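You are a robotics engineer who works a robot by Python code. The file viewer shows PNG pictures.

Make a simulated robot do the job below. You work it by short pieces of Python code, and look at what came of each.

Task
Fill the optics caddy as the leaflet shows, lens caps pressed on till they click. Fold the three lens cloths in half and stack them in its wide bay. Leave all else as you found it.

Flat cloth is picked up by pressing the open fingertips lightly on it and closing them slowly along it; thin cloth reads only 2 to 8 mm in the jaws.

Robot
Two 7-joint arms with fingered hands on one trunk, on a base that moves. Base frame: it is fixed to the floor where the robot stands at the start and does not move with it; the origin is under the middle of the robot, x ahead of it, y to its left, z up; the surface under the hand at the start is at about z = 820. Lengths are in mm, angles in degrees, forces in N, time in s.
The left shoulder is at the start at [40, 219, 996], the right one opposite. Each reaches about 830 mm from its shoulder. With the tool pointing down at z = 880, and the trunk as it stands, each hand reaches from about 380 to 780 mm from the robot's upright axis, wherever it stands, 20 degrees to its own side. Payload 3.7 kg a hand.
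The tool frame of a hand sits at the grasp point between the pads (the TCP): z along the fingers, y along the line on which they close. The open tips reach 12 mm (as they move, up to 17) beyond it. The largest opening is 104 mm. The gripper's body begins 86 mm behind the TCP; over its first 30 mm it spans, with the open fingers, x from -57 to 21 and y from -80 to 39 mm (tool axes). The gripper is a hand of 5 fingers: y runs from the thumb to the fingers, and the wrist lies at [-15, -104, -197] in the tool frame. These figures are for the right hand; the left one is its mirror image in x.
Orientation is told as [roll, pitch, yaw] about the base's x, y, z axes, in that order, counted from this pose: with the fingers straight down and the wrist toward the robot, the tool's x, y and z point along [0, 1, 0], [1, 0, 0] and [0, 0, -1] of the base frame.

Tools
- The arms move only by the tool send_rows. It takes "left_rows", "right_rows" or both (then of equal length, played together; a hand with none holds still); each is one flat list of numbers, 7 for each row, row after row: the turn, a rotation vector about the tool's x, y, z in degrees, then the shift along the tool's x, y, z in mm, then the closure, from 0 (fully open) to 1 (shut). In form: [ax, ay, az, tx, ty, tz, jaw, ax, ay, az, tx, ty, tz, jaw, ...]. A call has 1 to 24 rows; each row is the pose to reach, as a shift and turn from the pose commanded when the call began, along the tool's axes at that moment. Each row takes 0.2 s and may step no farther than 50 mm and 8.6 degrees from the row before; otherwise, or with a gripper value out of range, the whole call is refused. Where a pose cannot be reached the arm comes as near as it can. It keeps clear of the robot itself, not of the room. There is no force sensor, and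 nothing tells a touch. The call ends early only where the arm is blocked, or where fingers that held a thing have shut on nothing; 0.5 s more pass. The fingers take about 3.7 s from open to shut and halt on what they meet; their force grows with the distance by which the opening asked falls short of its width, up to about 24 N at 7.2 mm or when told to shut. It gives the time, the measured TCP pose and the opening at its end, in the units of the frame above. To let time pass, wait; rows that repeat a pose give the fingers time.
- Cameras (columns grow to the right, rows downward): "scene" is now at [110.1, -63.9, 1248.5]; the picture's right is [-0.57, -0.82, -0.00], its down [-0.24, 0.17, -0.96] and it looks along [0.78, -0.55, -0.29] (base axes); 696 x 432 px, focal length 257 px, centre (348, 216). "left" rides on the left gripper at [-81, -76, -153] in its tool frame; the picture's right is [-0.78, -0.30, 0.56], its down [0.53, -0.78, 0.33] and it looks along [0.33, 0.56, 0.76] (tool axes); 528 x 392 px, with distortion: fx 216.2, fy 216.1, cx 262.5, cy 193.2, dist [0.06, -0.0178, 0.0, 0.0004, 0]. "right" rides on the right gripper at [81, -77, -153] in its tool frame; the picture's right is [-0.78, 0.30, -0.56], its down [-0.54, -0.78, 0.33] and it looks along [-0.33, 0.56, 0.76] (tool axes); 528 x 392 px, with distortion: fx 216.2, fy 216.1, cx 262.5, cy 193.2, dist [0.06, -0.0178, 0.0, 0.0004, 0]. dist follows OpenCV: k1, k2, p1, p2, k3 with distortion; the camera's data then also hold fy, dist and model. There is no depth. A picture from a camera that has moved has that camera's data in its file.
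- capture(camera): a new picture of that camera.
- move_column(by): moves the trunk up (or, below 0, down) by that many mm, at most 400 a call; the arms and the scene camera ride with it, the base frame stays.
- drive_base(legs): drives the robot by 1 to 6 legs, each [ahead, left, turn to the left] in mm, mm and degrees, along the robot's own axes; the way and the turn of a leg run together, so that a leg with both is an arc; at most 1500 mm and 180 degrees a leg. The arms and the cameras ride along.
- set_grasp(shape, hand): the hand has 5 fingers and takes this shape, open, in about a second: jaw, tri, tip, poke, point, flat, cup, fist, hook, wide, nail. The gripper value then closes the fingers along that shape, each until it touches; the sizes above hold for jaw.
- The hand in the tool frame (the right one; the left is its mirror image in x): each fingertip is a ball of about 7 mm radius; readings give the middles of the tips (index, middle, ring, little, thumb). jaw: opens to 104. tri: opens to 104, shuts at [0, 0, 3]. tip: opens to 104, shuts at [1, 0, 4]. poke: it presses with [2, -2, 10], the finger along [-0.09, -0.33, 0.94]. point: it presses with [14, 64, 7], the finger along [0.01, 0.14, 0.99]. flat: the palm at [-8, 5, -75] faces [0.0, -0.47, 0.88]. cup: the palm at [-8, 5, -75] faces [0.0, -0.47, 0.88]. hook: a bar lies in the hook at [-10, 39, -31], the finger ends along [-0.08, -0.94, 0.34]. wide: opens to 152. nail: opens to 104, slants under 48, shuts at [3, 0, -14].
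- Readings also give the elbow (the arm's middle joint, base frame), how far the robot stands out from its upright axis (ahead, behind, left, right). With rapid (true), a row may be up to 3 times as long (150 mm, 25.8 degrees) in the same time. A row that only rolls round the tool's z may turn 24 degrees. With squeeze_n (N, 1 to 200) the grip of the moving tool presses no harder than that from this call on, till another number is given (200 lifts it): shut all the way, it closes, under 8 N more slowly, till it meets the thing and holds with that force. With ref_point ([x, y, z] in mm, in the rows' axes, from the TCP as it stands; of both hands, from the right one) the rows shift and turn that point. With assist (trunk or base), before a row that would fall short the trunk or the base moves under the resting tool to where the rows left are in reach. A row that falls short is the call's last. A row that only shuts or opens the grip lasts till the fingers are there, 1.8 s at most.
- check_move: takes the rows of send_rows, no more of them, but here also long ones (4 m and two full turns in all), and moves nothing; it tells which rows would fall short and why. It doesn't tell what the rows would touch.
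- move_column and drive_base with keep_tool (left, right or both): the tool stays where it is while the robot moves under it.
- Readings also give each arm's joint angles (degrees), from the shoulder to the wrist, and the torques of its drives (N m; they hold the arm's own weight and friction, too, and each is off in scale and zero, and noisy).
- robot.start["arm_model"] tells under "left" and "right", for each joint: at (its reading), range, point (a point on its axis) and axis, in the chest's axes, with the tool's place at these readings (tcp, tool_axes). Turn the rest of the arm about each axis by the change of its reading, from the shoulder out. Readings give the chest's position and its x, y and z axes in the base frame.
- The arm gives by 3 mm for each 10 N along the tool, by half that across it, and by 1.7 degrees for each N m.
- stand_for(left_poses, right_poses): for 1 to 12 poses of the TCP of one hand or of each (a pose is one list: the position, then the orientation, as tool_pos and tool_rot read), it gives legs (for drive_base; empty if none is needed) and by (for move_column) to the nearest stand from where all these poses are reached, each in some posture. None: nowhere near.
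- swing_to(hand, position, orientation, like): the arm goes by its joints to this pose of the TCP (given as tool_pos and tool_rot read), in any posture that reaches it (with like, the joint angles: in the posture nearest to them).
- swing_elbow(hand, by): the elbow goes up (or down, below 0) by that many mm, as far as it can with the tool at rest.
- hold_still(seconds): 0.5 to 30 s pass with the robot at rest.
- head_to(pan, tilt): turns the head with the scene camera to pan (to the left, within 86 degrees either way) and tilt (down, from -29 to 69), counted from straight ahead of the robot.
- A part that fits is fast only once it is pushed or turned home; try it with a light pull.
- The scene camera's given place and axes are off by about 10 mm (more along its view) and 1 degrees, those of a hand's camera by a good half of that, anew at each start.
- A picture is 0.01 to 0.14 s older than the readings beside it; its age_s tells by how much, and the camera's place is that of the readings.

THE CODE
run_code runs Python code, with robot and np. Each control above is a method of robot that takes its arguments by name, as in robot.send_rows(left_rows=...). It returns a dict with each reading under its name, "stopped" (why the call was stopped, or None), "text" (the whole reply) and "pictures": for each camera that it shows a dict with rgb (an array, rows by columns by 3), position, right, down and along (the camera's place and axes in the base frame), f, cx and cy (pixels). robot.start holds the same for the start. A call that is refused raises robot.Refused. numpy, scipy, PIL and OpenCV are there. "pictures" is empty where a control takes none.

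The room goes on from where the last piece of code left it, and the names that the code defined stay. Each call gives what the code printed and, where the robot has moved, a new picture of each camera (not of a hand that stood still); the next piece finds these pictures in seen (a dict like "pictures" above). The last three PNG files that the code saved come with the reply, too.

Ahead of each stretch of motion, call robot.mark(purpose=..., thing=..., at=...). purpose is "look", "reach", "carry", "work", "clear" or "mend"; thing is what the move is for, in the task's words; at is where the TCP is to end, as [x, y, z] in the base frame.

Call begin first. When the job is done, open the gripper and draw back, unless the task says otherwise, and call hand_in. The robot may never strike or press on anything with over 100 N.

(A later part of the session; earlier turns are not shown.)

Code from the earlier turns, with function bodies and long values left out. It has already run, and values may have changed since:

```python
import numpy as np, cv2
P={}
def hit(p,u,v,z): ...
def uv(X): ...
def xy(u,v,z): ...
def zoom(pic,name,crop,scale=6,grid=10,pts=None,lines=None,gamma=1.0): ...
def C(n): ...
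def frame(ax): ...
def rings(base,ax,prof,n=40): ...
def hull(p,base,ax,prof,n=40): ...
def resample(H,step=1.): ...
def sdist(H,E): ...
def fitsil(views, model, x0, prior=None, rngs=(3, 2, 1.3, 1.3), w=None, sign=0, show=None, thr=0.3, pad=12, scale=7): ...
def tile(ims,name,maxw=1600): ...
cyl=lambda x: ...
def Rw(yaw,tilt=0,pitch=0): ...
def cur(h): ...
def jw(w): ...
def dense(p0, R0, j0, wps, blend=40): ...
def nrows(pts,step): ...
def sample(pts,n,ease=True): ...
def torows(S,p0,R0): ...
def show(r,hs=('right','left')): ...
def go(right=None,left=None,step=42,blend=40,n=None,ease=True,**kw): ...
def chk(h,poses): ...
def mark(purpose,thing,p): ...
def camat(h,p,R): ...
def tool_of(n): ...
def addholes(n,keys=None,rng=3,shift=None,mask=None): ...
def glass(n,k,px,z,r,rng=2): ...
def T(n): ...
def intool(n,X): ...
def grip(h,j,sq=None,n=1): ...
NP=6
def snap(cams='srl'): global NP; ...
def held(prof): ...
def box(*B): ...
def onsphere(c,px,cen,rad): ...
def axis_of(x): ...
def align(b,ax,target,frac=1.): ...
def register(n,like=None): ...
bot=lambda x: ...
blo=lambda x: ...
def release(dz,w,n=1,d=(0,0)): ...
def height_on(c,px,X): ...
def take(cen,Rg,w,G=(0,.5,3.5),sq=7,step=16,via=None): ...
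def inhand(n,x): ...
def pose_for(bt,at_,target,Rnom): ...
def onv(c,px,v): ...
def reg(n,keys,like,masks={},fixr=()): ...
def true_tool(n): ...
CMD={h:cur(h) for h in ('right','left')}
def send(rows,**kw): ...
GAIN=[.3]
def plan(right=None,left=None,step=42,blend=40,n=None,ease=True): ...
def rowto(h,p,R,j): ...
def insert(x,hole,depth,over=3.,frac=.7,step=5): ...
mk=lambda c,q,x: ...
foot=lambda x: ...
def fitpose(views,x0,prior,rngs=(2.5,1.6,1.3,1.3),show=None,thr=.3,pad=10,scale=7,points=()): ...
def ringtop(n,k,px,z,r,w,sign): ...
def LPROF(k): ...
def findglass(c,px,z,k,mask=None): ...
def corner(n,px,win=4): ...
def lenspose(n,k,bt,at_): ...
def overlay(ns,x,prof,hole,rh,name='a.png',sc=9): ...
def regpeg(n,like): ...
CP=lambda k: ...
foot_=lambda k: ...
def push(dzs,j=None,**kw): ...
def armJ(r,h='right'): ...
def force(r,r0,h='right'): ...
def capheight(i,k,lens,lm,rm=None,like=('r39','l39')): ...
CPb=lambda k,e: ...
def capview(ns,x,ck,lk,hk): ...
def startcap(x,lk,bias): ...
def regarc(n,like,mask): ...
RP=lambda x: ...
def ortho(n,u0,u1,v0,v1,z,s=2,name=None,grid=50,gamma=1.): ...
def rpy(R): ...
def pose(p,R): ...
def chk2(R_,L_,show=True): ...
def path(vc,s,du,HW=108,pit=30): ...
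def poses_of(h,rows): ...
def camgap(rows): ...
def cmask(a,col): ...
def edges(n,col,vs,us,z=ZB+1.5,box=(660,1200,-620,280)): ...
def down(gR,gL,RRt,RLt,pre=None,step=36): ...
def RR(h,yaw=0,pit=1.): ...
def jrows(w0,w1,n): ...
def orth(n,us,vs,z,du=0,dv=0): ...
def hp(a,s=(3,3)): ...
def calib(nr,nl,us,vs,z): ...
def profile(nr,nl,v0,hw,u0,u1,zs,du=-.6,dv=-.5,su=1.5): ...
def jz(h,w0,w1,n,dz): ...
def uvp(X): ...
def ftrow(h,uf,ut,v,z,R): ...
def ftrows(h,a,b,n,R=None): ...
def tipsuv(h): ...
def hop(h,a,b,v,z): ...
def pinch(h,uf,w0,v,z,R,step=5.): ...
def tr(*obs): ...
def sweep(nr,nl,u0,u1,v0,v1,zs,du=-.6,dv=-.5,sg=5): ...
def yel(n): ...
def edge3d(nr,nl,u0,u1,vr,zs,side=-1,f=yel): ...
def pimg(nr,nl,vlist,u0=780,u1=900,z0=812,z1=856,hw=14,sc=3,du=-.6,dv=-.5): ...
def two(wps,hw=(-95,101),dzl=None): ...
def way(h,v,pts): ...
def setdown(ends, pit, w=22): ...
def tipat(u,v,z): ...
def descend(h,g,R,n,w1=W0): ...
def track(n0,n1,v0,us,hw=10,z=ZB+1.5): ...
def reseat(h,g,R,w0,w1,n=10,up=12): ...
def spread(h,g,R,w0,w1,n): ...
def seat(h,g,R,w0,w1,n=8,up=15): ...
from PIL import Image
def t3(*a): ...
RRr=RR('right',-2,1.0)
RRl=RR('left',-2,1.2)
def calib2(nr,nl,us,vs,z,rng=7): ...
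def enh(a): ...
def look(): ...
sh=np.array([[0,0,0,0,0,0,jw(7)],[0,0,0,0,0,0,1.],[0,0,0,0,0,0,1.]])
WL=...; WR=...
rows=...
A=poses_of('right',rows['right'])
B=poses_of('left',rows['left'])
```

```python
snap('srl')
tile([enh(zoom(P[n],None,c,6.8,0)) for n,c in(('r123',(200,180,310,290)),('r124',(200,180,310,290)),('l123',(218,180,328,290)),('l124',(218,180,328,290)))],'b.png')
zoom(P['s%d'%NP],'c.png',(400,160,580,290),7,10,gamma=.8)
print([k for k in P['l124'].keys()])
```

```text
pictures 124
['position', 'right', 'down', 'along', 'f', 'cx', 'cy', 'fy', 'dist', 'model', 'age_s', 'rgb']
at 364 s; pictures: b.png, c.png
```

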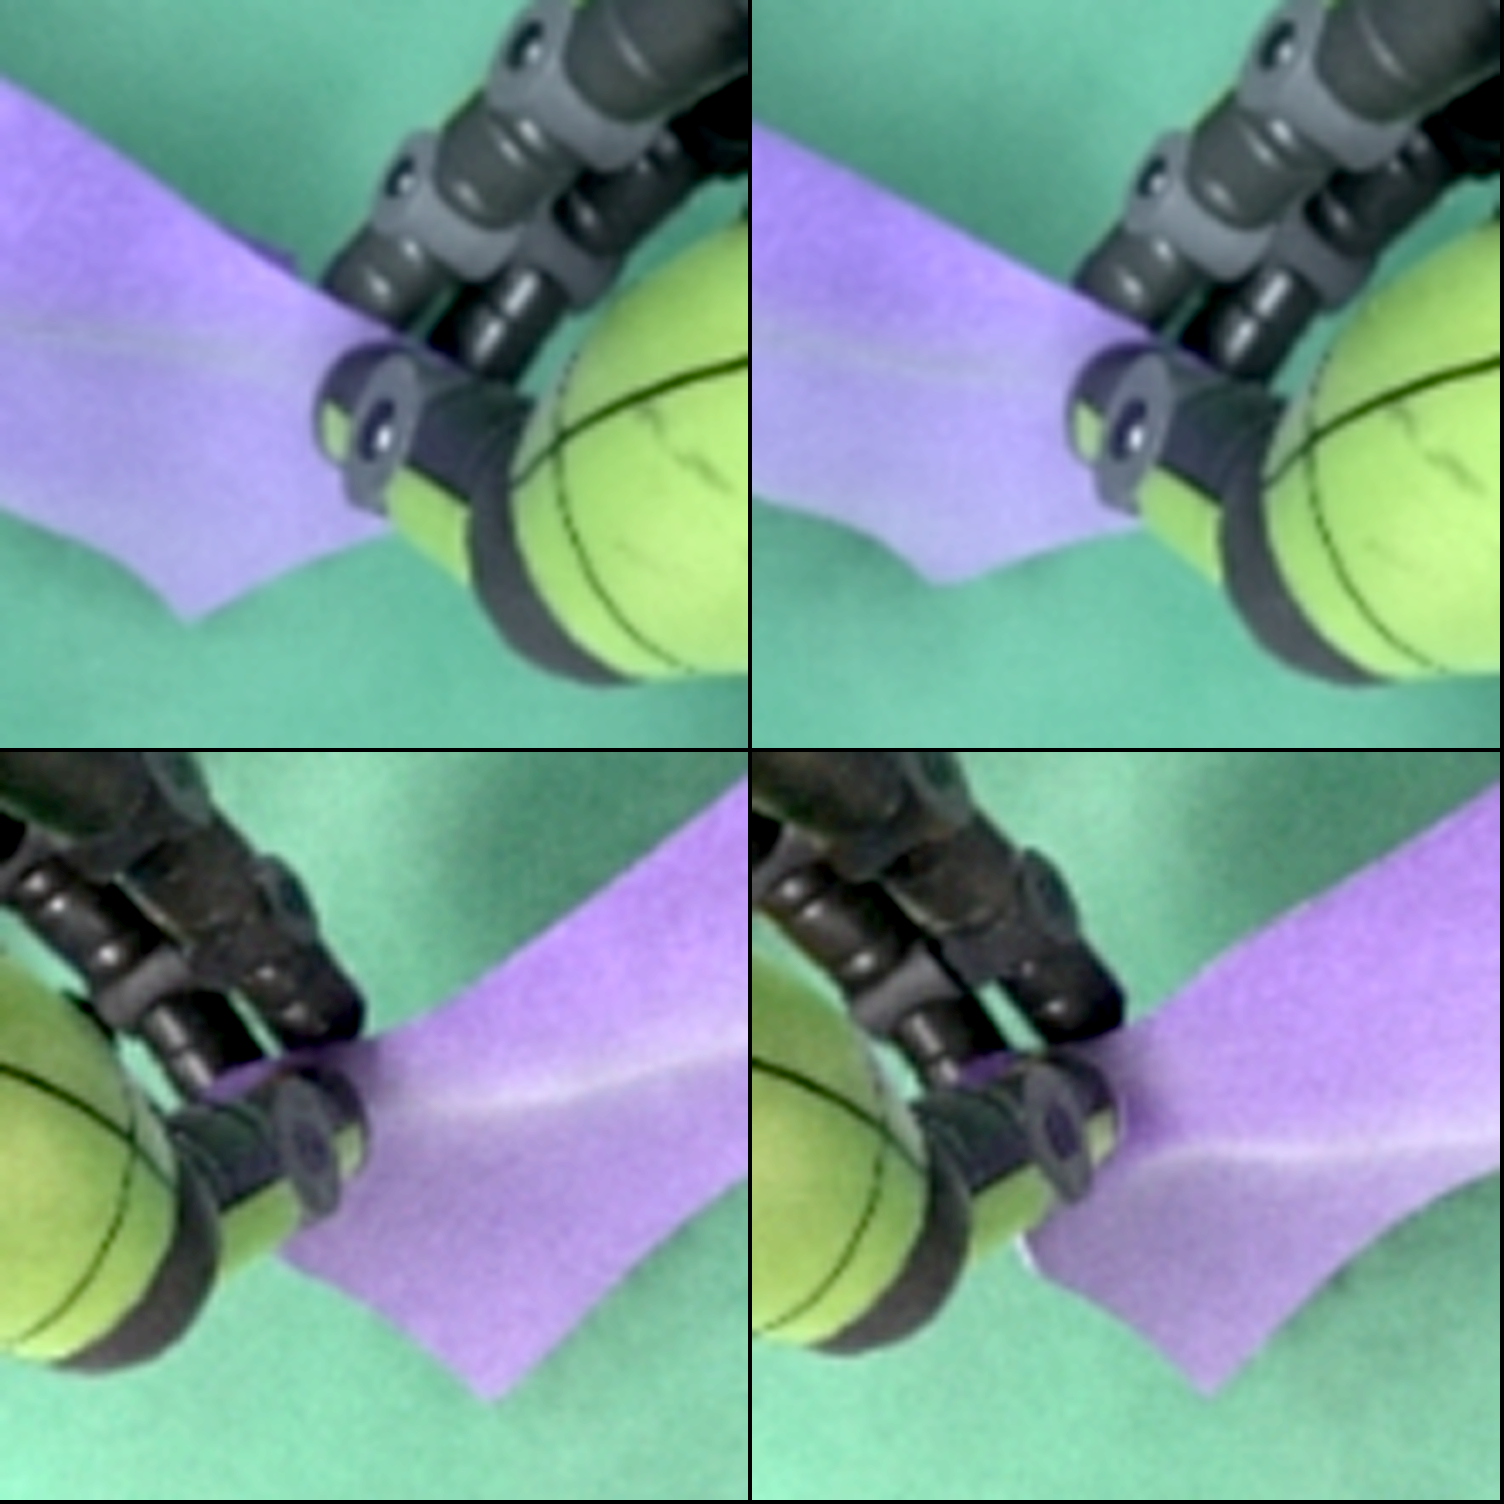

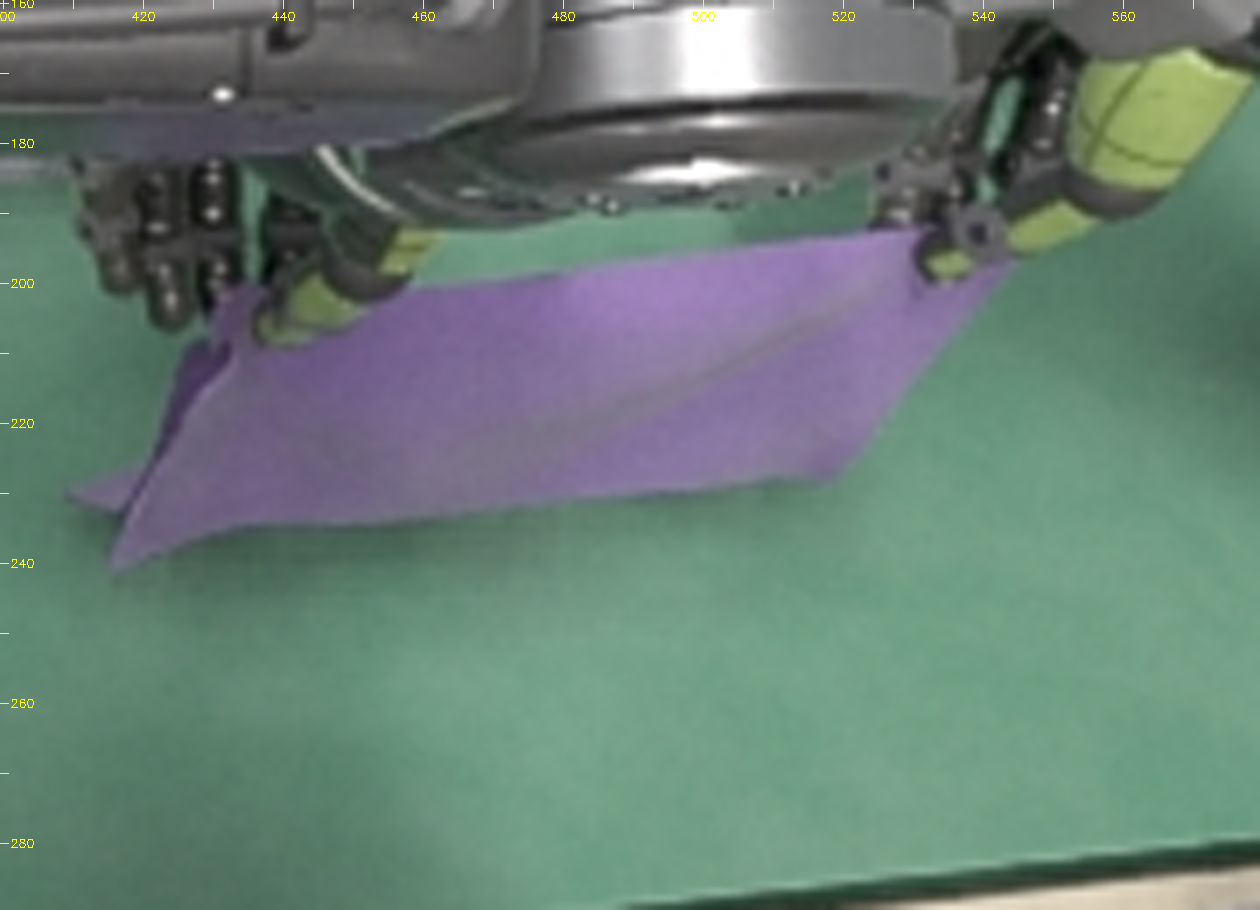

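```python
mark('carry','purple lens cloth',WR[-1][0])
r=send(rows)
print(tipsuv('right'),tipsuv('left'))
snap('srl')
tile([zoom(P['r%d'%NP],None,(0,0,380,392),2,20),zoom(P['l%d'%NP],None,(148,0,528,392),2,20)],'a.png')
zoom(P['s%d'%NP],'b.png',(200,70,380,210),7,10)
```

```text
t 370.3 stopped None
 right uv [1151.  -104.2  983.2] rot [2.7, -34.9, 8.5] w 2.3 elbow [ 748.4 -343.5 1089. ] q [88.1, 7.2, -88.7, 58.1, 21.1, -50.7, 77.2]
 left uv [1150.4   90.6  983.9] rot [-2.9, -35.1, 8.5] w 4.6 elbow [ 706.1  279.5 1100.9] q [90.8, 34.8, -93.7, 72.6, 27.1, -37.9, 73.6] chestz 1098
["left joints allow a turn about the tool's z of: [20.0, -90.0]", "right joints allow a turn about the tool's z of: [50.0, -30.0]"]
  right meas-cmd [ 1.  -1.2 -1.8] [-0.26, 0.06, -0.17]
  left meas-cmd [ 0.4 -0.4 -1.1] [0.1, -0.09, 0.06]
[[1160.2, -97.6, 985.3], [1160.2, -115.1, 983.4], [1146.7, -103.1, 978.0]] [[1160.9, 83.6, 987.3], [1159.1, 101.4, 985.1], [1149.3, 89.6, 981.3]]
pictures 125
at 370 s; pictures: scene, right, left, a.png, b.png
```

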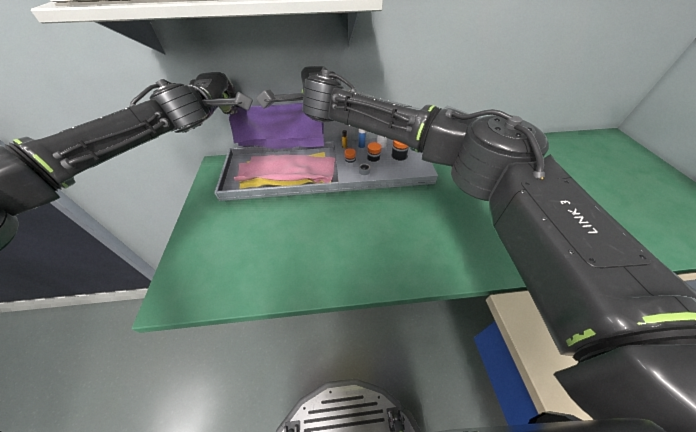

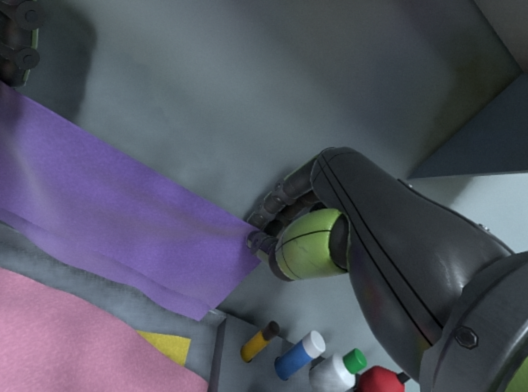

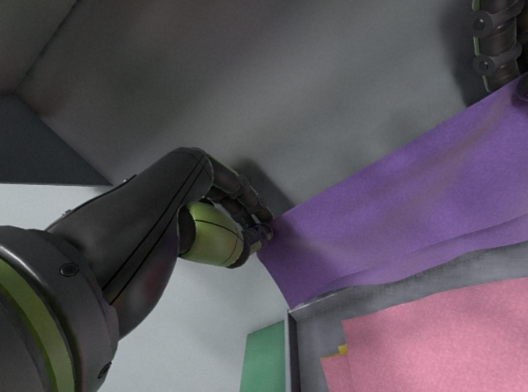

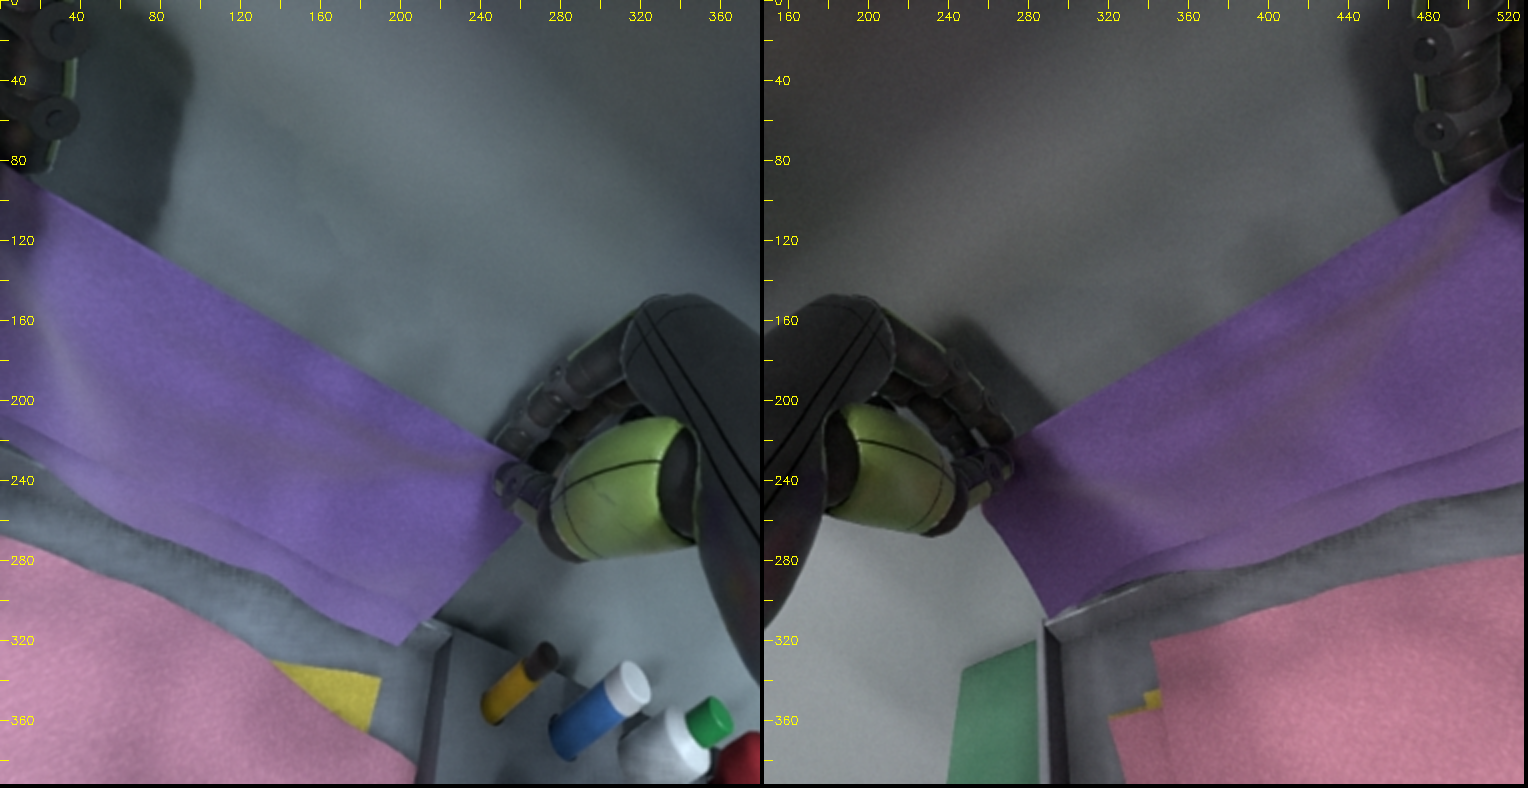

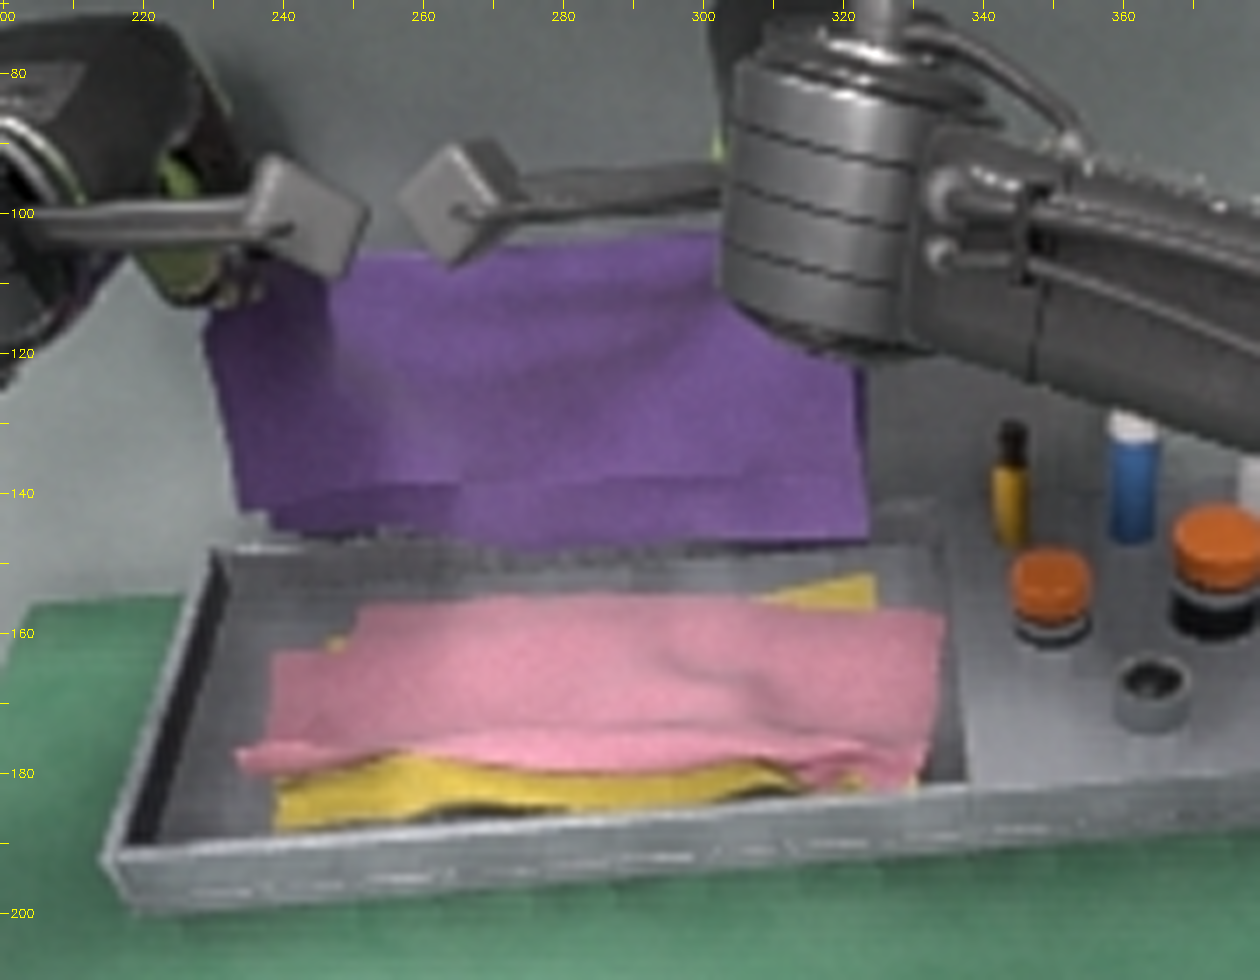

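```python
print('NL',t3(('s125',233.8,142.7),('l125',290,308.5)))
print('FR',t3(('s125',323.5,146),('r125',199.5,322.5)))
print('NR',t3(('s125',322,137.5),('r125',205,315)))
tile([enh(zoom(P['r125'],None,(150,260,250,340),7,10)),enh(zoom(P['l125'],None,(270,260,370,340),7,10))],'a.png')
# far layer bottom edge: intersect scene rays with the plane z = tcp-127
for x,y in((238.5,145.3),(260,147),(280,147.5),(300,147),(323.5,146)): print(uv(hit(T('s125'),x,y,857)))
for x,y in((330,291),(360,286),(400,277),(460,253)): print('l',uv(hit(T('l125'),x,y,857)))
```

```text
NL (array([1148.7,  123.5,  887.8]), array([0.2, 0.2]))
FR (array([1157.1, -122.5,  850.4]), array([0.2, 0.2]))
NR (array([1146.3, -117.3,  882.5]), array([4.1, 4.1]))
[1182.   125.7  857. ]
[1165.4   61.8  857. ]
[1155.6    3.7  857. ]
[1150.8  -54.1  857. ]
[1147.2 -122.3  857. ]
l [1176.7   87.5  857. ]
l [1168.4   54.1  857. ]
l [1161.7   15.3  857. ]
l [1163.1  -38.7  857. ]
at 370 s; pictures: a.png
```

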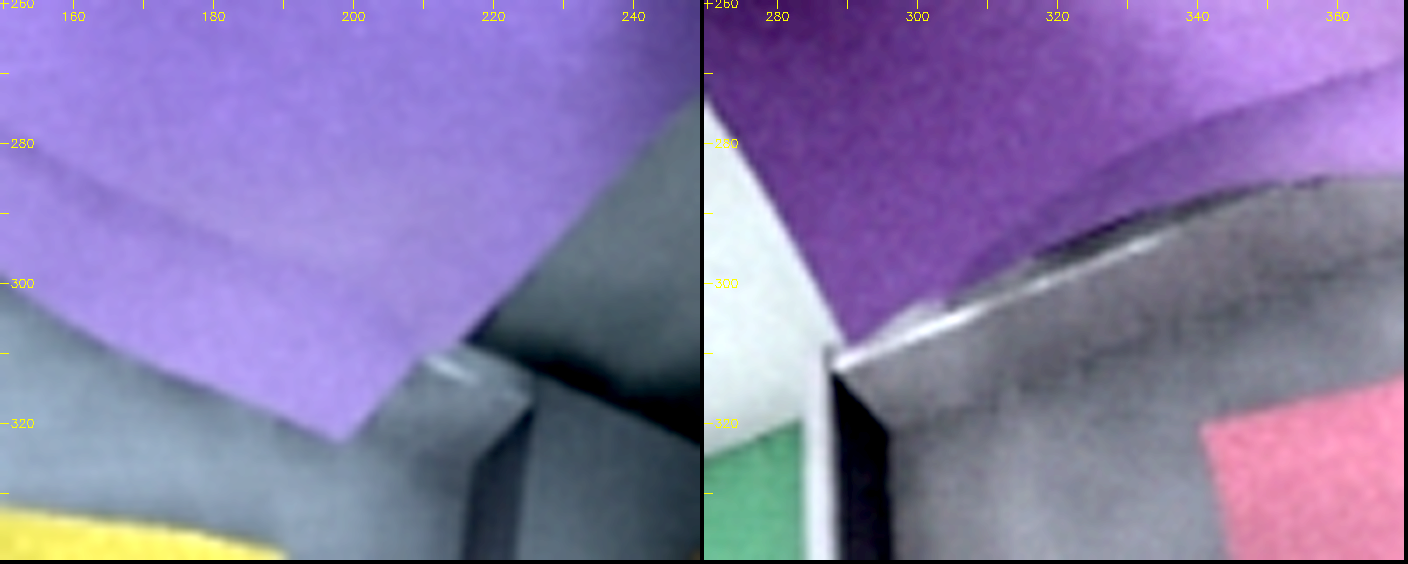

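```python
WR=way('right',-104,[(1157,978,35),(1157,964,35),(1148,947,35),(1137,934,34)])
WL=way('left',90,[(1135,985,35),(1134,964,35),(1132,946,35),(1127,931,34)])
rows=plan(WR,WL,n=9,blend=10)
print(camgap(rows))
for a,b in zip(poses_of('right',rows['right']),poses_of('left',rows['left'])): print(uv(a[0]),uv(b[0]),round(float(np.linalg.norm(a[0]-b[0]))))
mark('carry','purple lens cloth',xy(1050,-104,862))
r=send(rows)
snap('srl')
tile([zoom(P['r%d'%NP],None,(0,60,380,392),2,20,gamma=.7),zoom(P['l%d'%NP],None,(148,60,528,392),2,20,gamma=.7)],'a.png')
zoom(P['s%d'%NP],'b.png',(200,90,380,210),7,10,gamma=.8)
```

```text
[49, 53, 54, 53, 52, 51, 50, 49, 49]
[1153.4 -103.7  981.4] [1145.2   90.6  984.8] 194
[1156.8 -104.   975.1] [1137.    90.1  984.1] 195
[1156.9 -104.   967.6] [1134.6   90.   977.3] 196
[1155.1 -104.   960.4] [1134.2   90.   968.4] 195
[1151.5 -104.   953.6] [1133.5   90.   959.5] 195
[1147.6 -104.   947. ] [1132.5   90.   950.6] 195
[1142.9 -104.   941. ] [1130.5   90.   941.7] 194
[1139.  -104.   936.3] [1128.2   90.   934.6] 194
[1137. -104.  934.] [1127.   90.  931.] 194
t 372.6 stopped None
 right uv [1137.2 -104.2  933.7] rot [2.7, -34.1, 8.6] w 2.3 elbow [ 746.3 -351.3 1063.9] q [84.1, 8.6, -90.9, 61.7, 16.2, -51.5, 82.8]
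 left uv [1127.5   90.7  930.6] rot [-3.0, -34.2, 8.6] w 4.6 elbow [ 696.7  292.2 1073.1] q [85.1, 37.6, -93.4, 78.6, 18.1, -39.8, 81.0] chestz 1096
["left joints allow a turn about the tool's z of: [90.0, -110.0]", "right joints allow a turn about the tool's z of: [60.0, -40.0]"]
  right meas-cmd [ 0.2 -0.2 -0.3] [-0.23, -0.14, -0.07]
  left meas-cmd [ 0.5  0.7 -0.4] [0.03, -0.2, 0.1]
pictures 126
at 373 s; pictures: scene, right, left, a.png, b.png
```

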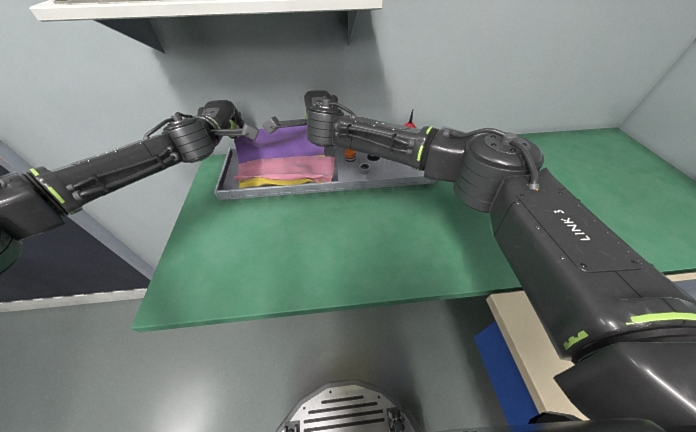

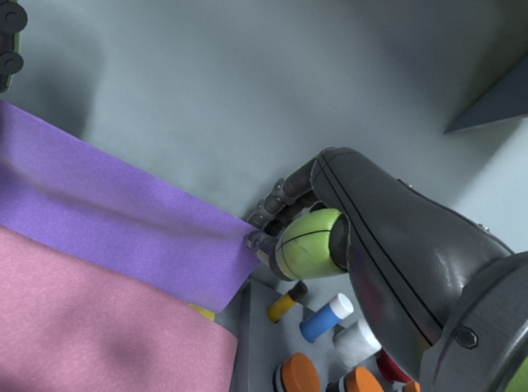

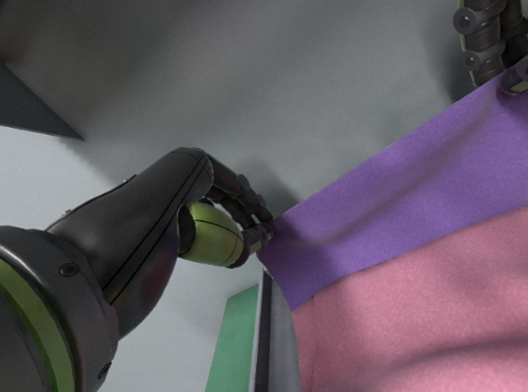

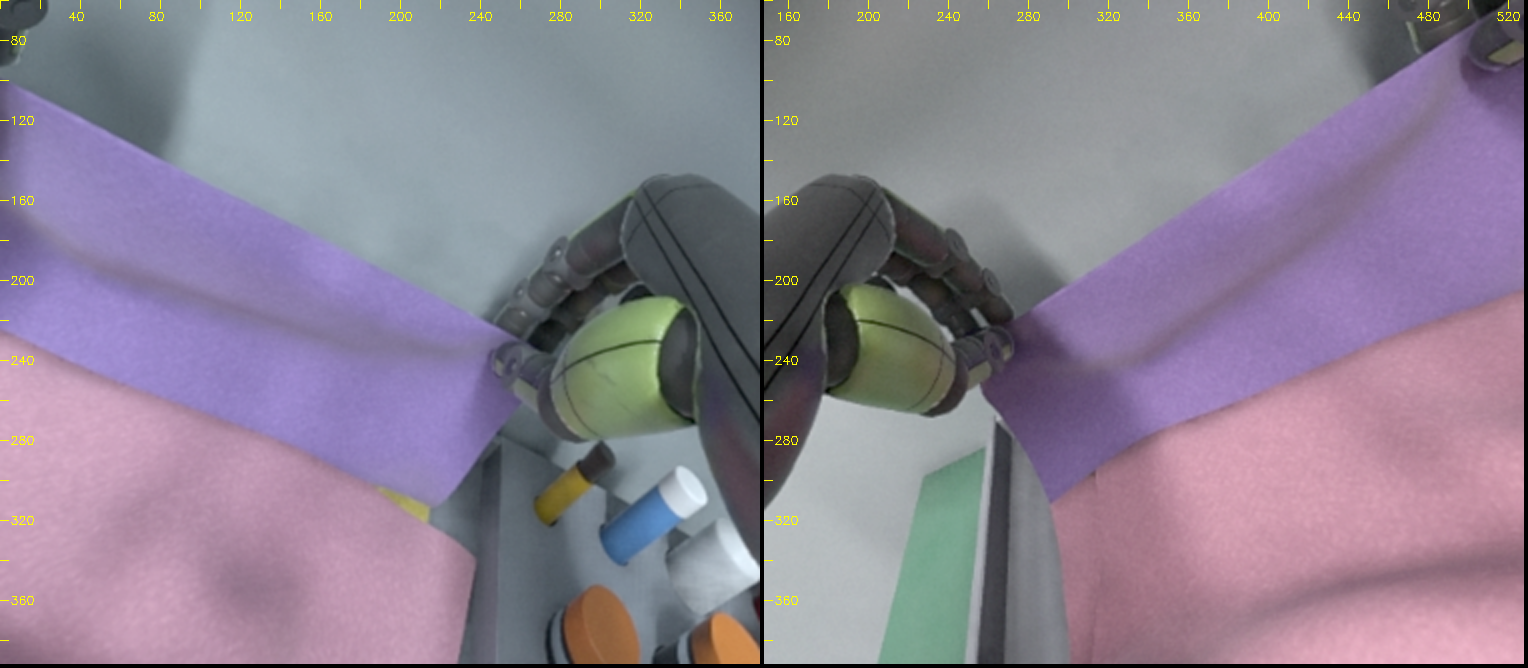

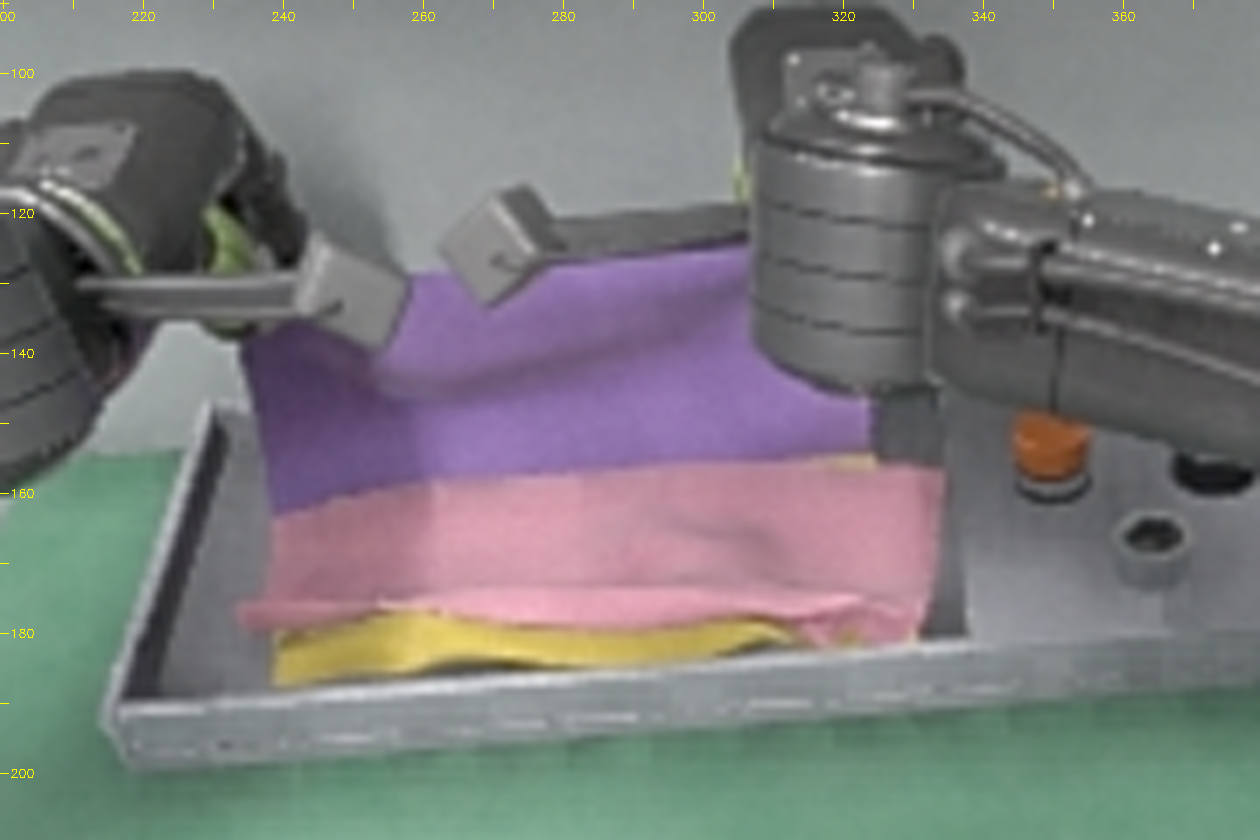

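```python
WR=way('right',-104,[(1116,924,32),(1092,906,28),(1066,886,23),(1042,870,17)])
WL=way('left',90,[(1107,921,32),(1082,903,28),(1056,884,23),(1033,869,17)])
rows=plan(WR,WL,n=12,blend=20)
print(camgap(rows))
r=send(rows)
snap('srl')
tile([zoom(P['r%d'%NP],None,(0,20,380,392),2,20,gamma=.7),zoom(P['l%d'%NP],None,(148,20,528,392),2,20,gamma=.7)],'a.png')
tile([ortho(n%NP,980,1200,-170,170,836,2.3,None,gamma=.7) for n in('r%d','l%d')],'b.png')
```

```text
[49, 49, 49, 49, 49, 49, 49, 49, 49, 49, 49, 49]
t 376.1 stopped None
 right uv [1041.9 -103.8  869.5] rot [3.1, -16.7, 8.3] w 2.3 elbow [ 740.1 -385.5 1055. ] q [82.4, 14.8, -91.4, 79.5, 31.3, -64.8, 80.2]
 left uv [1032.8   90.2  868.6] rot [-3.0, -17.1, 8.5] w 4.6 elbow [ 673.3  324.  1080. ] q [86.6, 44.7, -97.8, 94.3, 35.5, -50.0, 74.7] chestz 1096
["left joints allow a turn about the tool's z of: [30.0, -130.0]", "right joints allow a turn about the tool's z of: [80.0, -50.0]"]
  right meas-cmd [-0.1  0.2 -0.5] [0.05, 0.31, -0.17]
  left meas-cmd [-0.2  0.2 -0.4] [0.01, -0.1, -0.0]
pictures 127
at 376 s; pictures: scene, right, left, a.png, b.png
```

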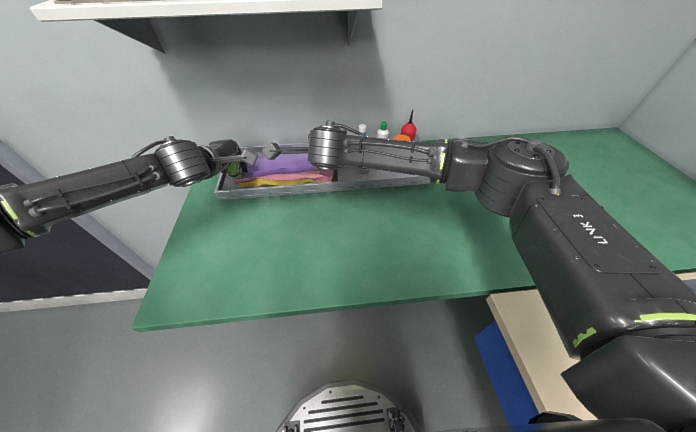

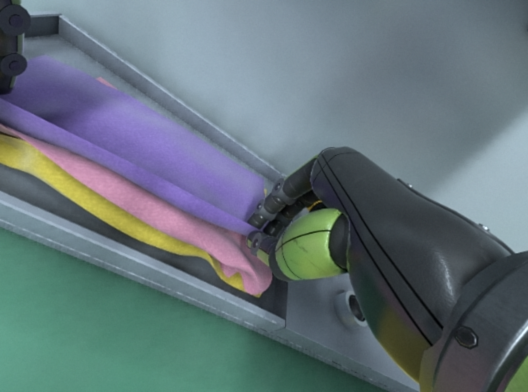

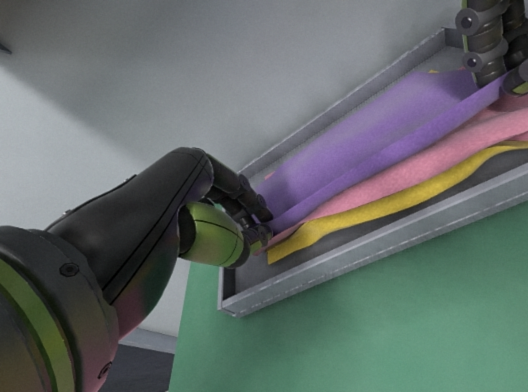

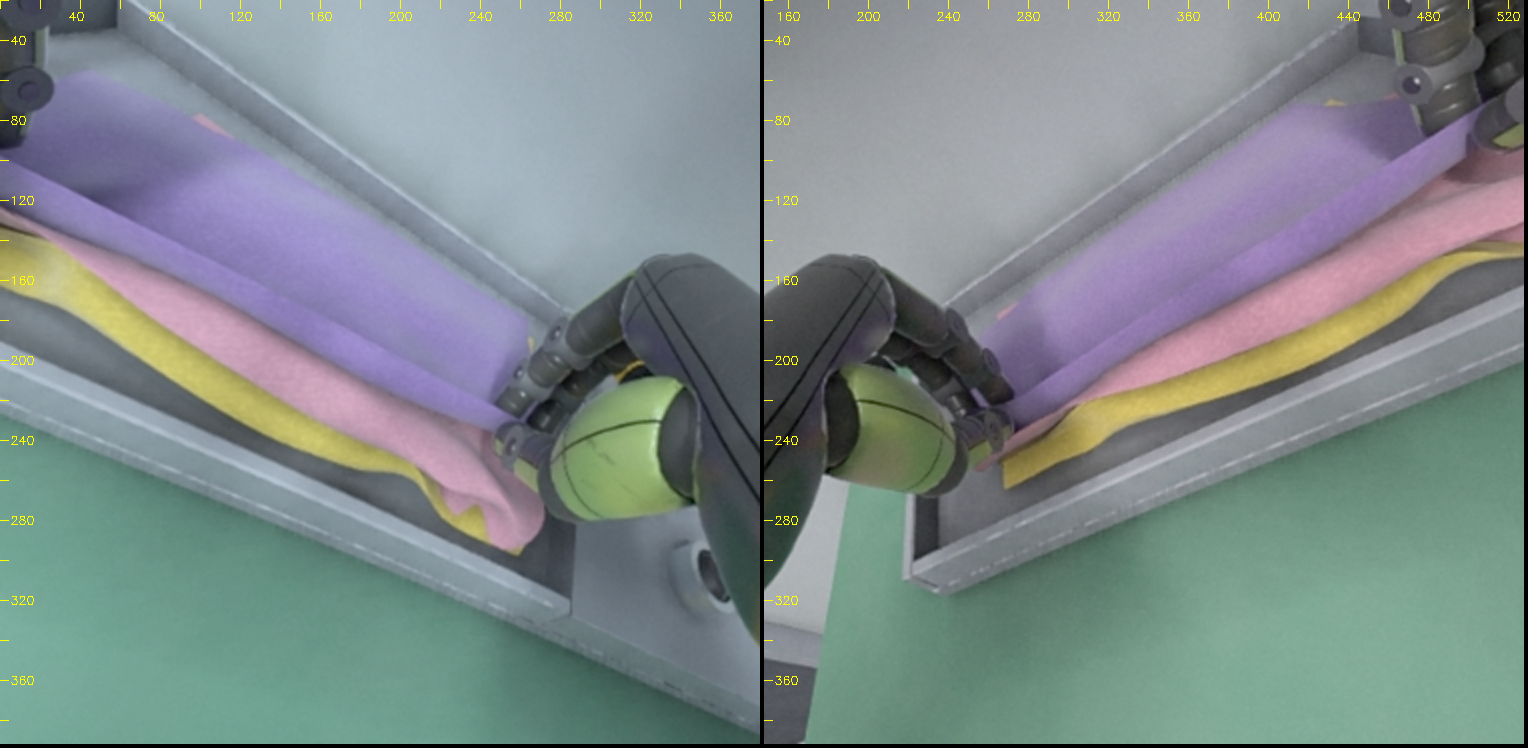

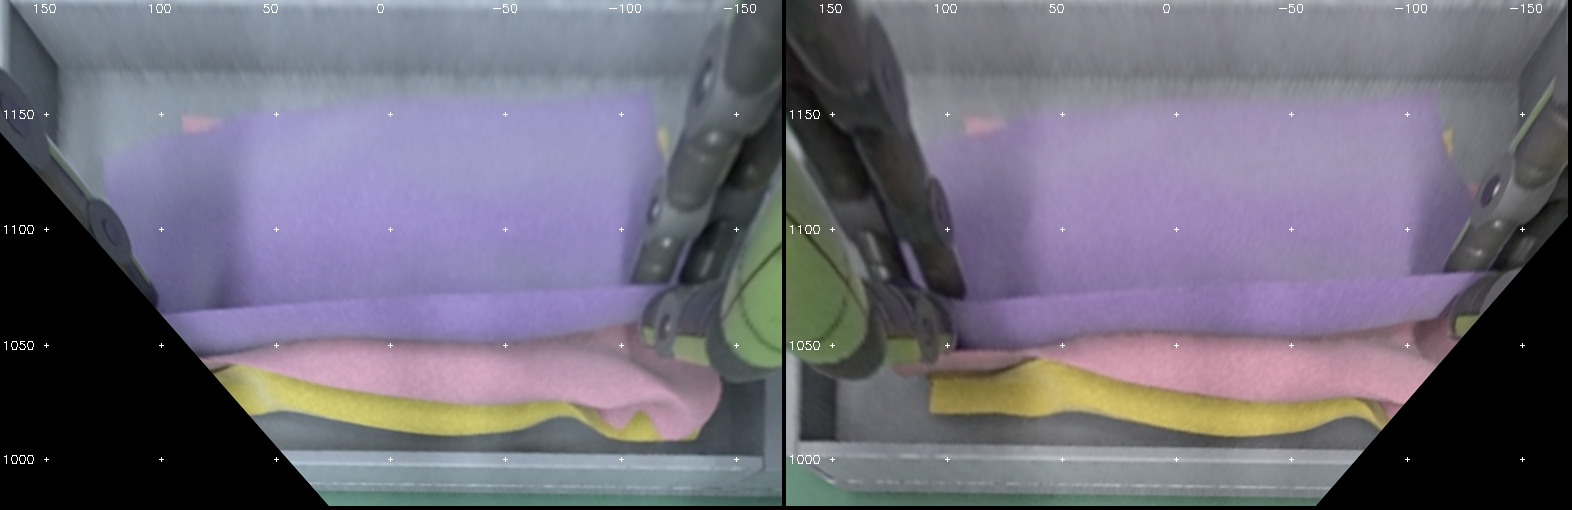

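```python
rows={}
for h,u,v in(('right',1038,-104),('left',1032,90)):
    R=RR(h,0,10);p=xy(u,v,863);a=plan(**{h:[(p,R,1.)]},n=2)[h]
    b=[rowto(h,p-R@[0,x/2-2,0]+[0,0,(x-4)*.28],R,jw(x)) for x in(11,18,24,24)]
    q=p-R@[0,10,0]+[0,0,5.6]
    c=[rowto(h,q+xy(-du,0,dz),R,jw(w)) for du,dz,w in((4,3,24),(10,10,24),(16,22,28),(22,38,33),(26,52,38),(28,60,42))]
    rows[h]=np.vstack([a,b,c])
print(camgap(rows))
mark('clear','purple lens cloth',xy(1000,-104,927))
r=send(rows)
snap('srl')
tile([zoom(P['r%d'%NP],None,(0,20,380,392),2,20,gamma=.7),zoom(P['l%d'%NP],None,(148,20,528,392),2,20,gamma=.7)],'a.png')
tile([ortho(n%NP,980,1200,-170,170,836,2.3,None,gamma=.7) for n in('r%d','l%d')],'b.png')
Image.fromarray(pimg('r%d'%NP,'l%d'%NP,[70,35,0,-40,-80],u0=1000,u1=1170,z0=824,z1=880,hw=10,sc=2)).save('c.png')
```

```text
[49, 49, 49, 49, 49, 49, 49, 49, 49, 49, 49, 49]
t 379.0 stopped None
 right uv [1000.6 -103.5  927.2] rot [2.9, -10.2, 8.3] w 40.6 elbow [ 740.5 -396.6 1092.3] q [89.1, 16.9, -87.3, 87.0, 44.5, -74.8, 76.0]
 left uv [994.   90.3 927.1] rot [-3.0, -9.7, 8.5] w 40.6 elbow [ 661.7  334.8 1120. ] q [96.7, 47.4, -97.4, 100.3, 53.7, -59.2, 66.1] chestz 1095
["left joints allow a turn about the tool's z of: [130.0, -140.0]", "right joints allow a turn about the tool's z of: [90.0, -120.0]"]
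  right meas-cmd [0.4 0.5 0.3] [-0.07, -0.21, -0.22]
  left meas-cmd [-0.2  0.3  0.2] [-0.04, 0.3, -0.0]
pictures 128
at 379 s; pictures: scene, right, left, a.png, b.png, c.png
```

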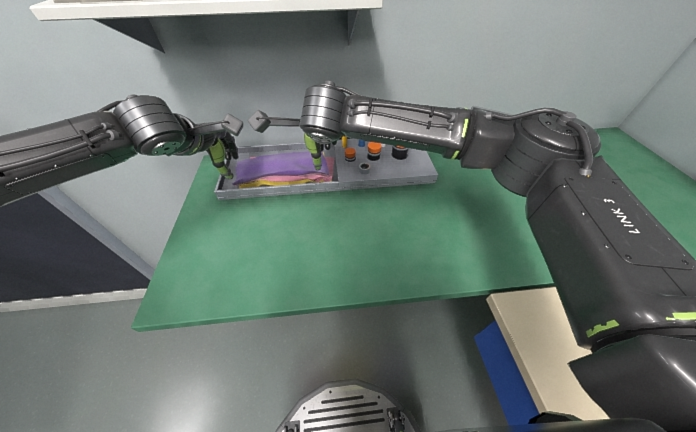

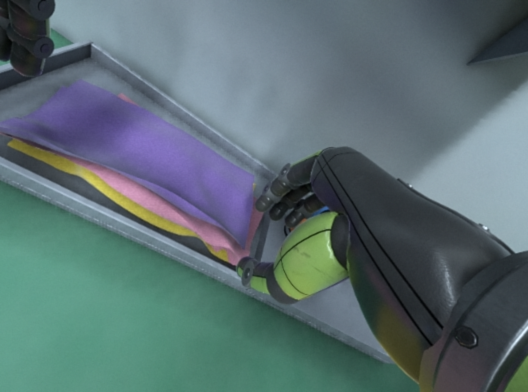

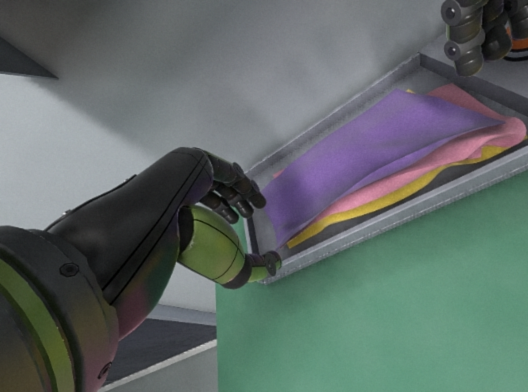

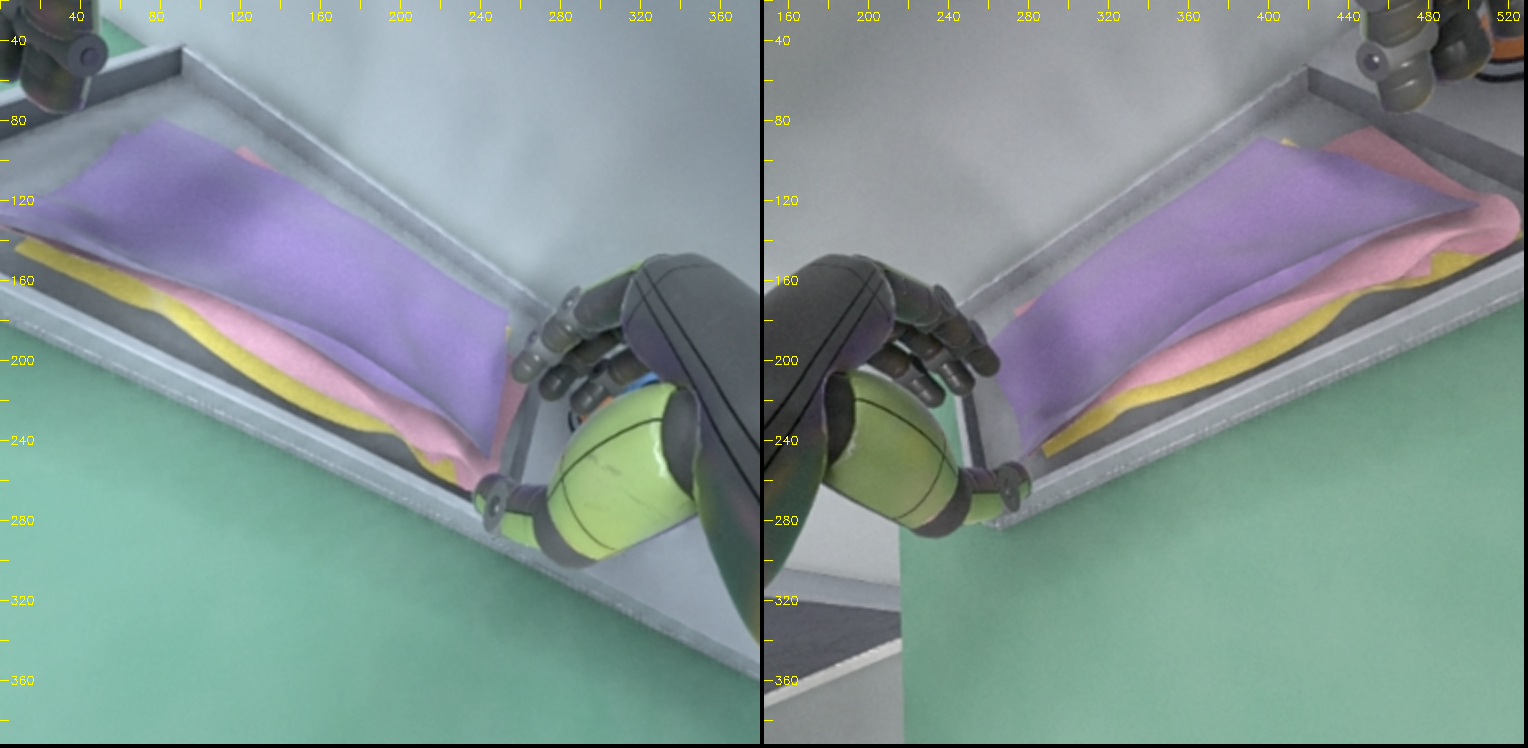

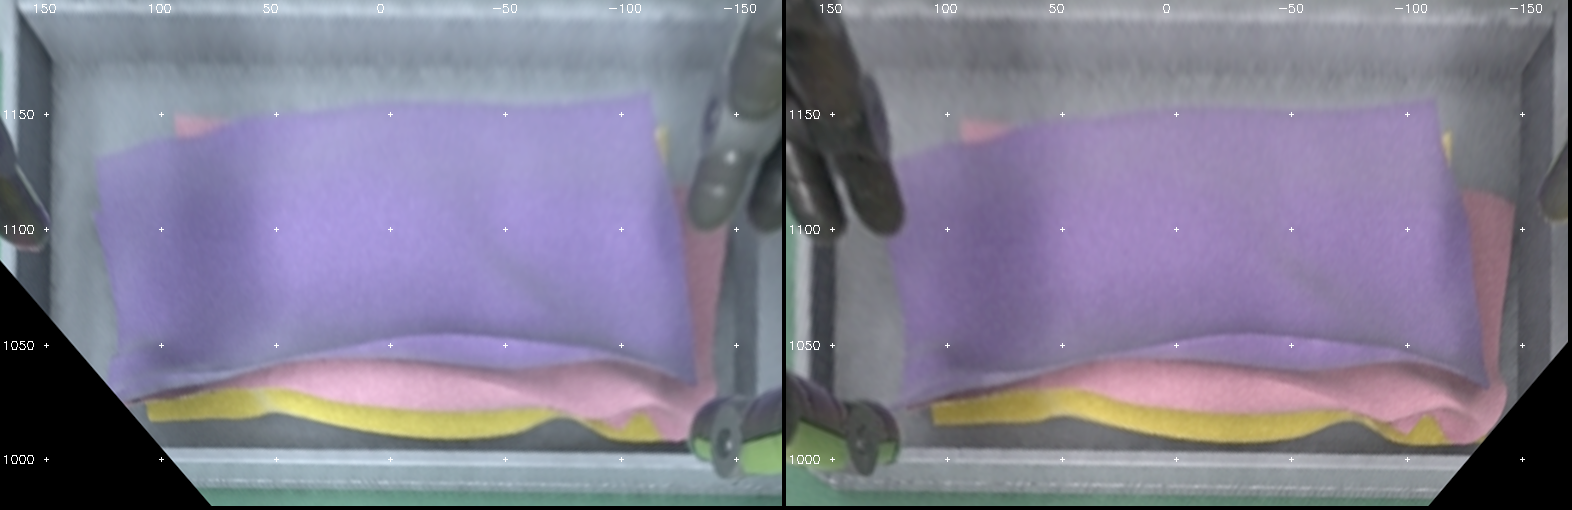

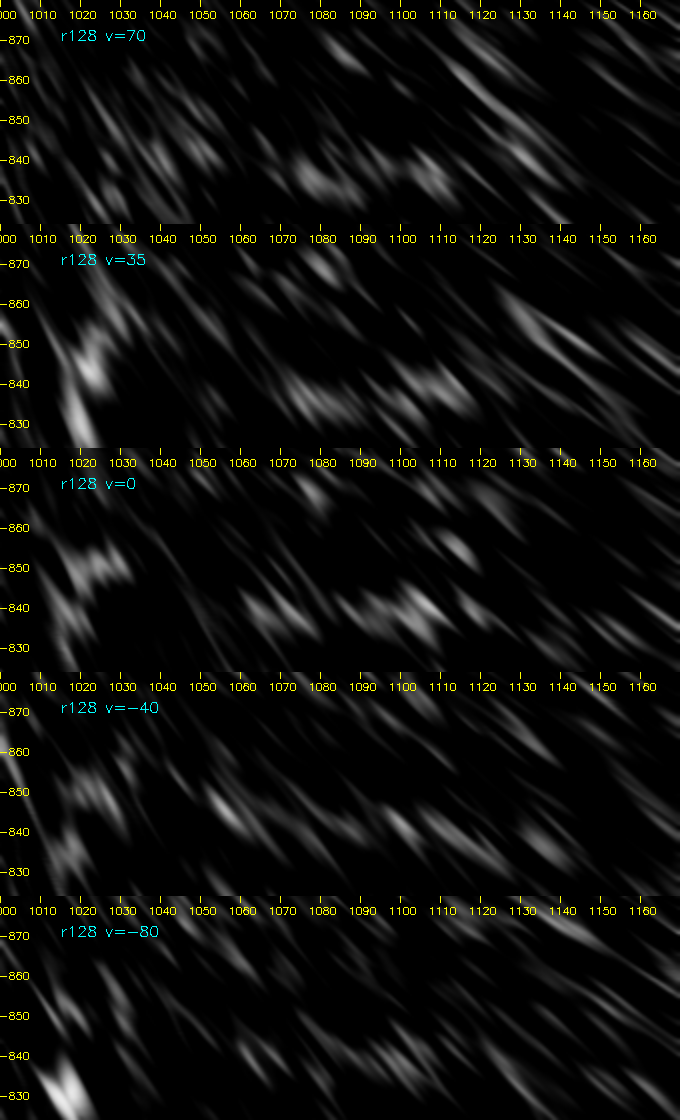

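```python
zoom(P['s128'],'b.png',(210,135,350,205),11,10,gamma=.75)
ims=[]
for z in(850,856,862,868):
    a=ortho('s128',1000,1080,-150,130,z,2.5,None,grid=0,gamma=.7);b=ortho('r128',1000,1080,-150,130,z,2.5,None,grid=0,gamma=.7)
    ims+= [a,b]
tile(ims,'a.png',1500)
```

```text
at 379 s; pictures: b.png, a.png
```

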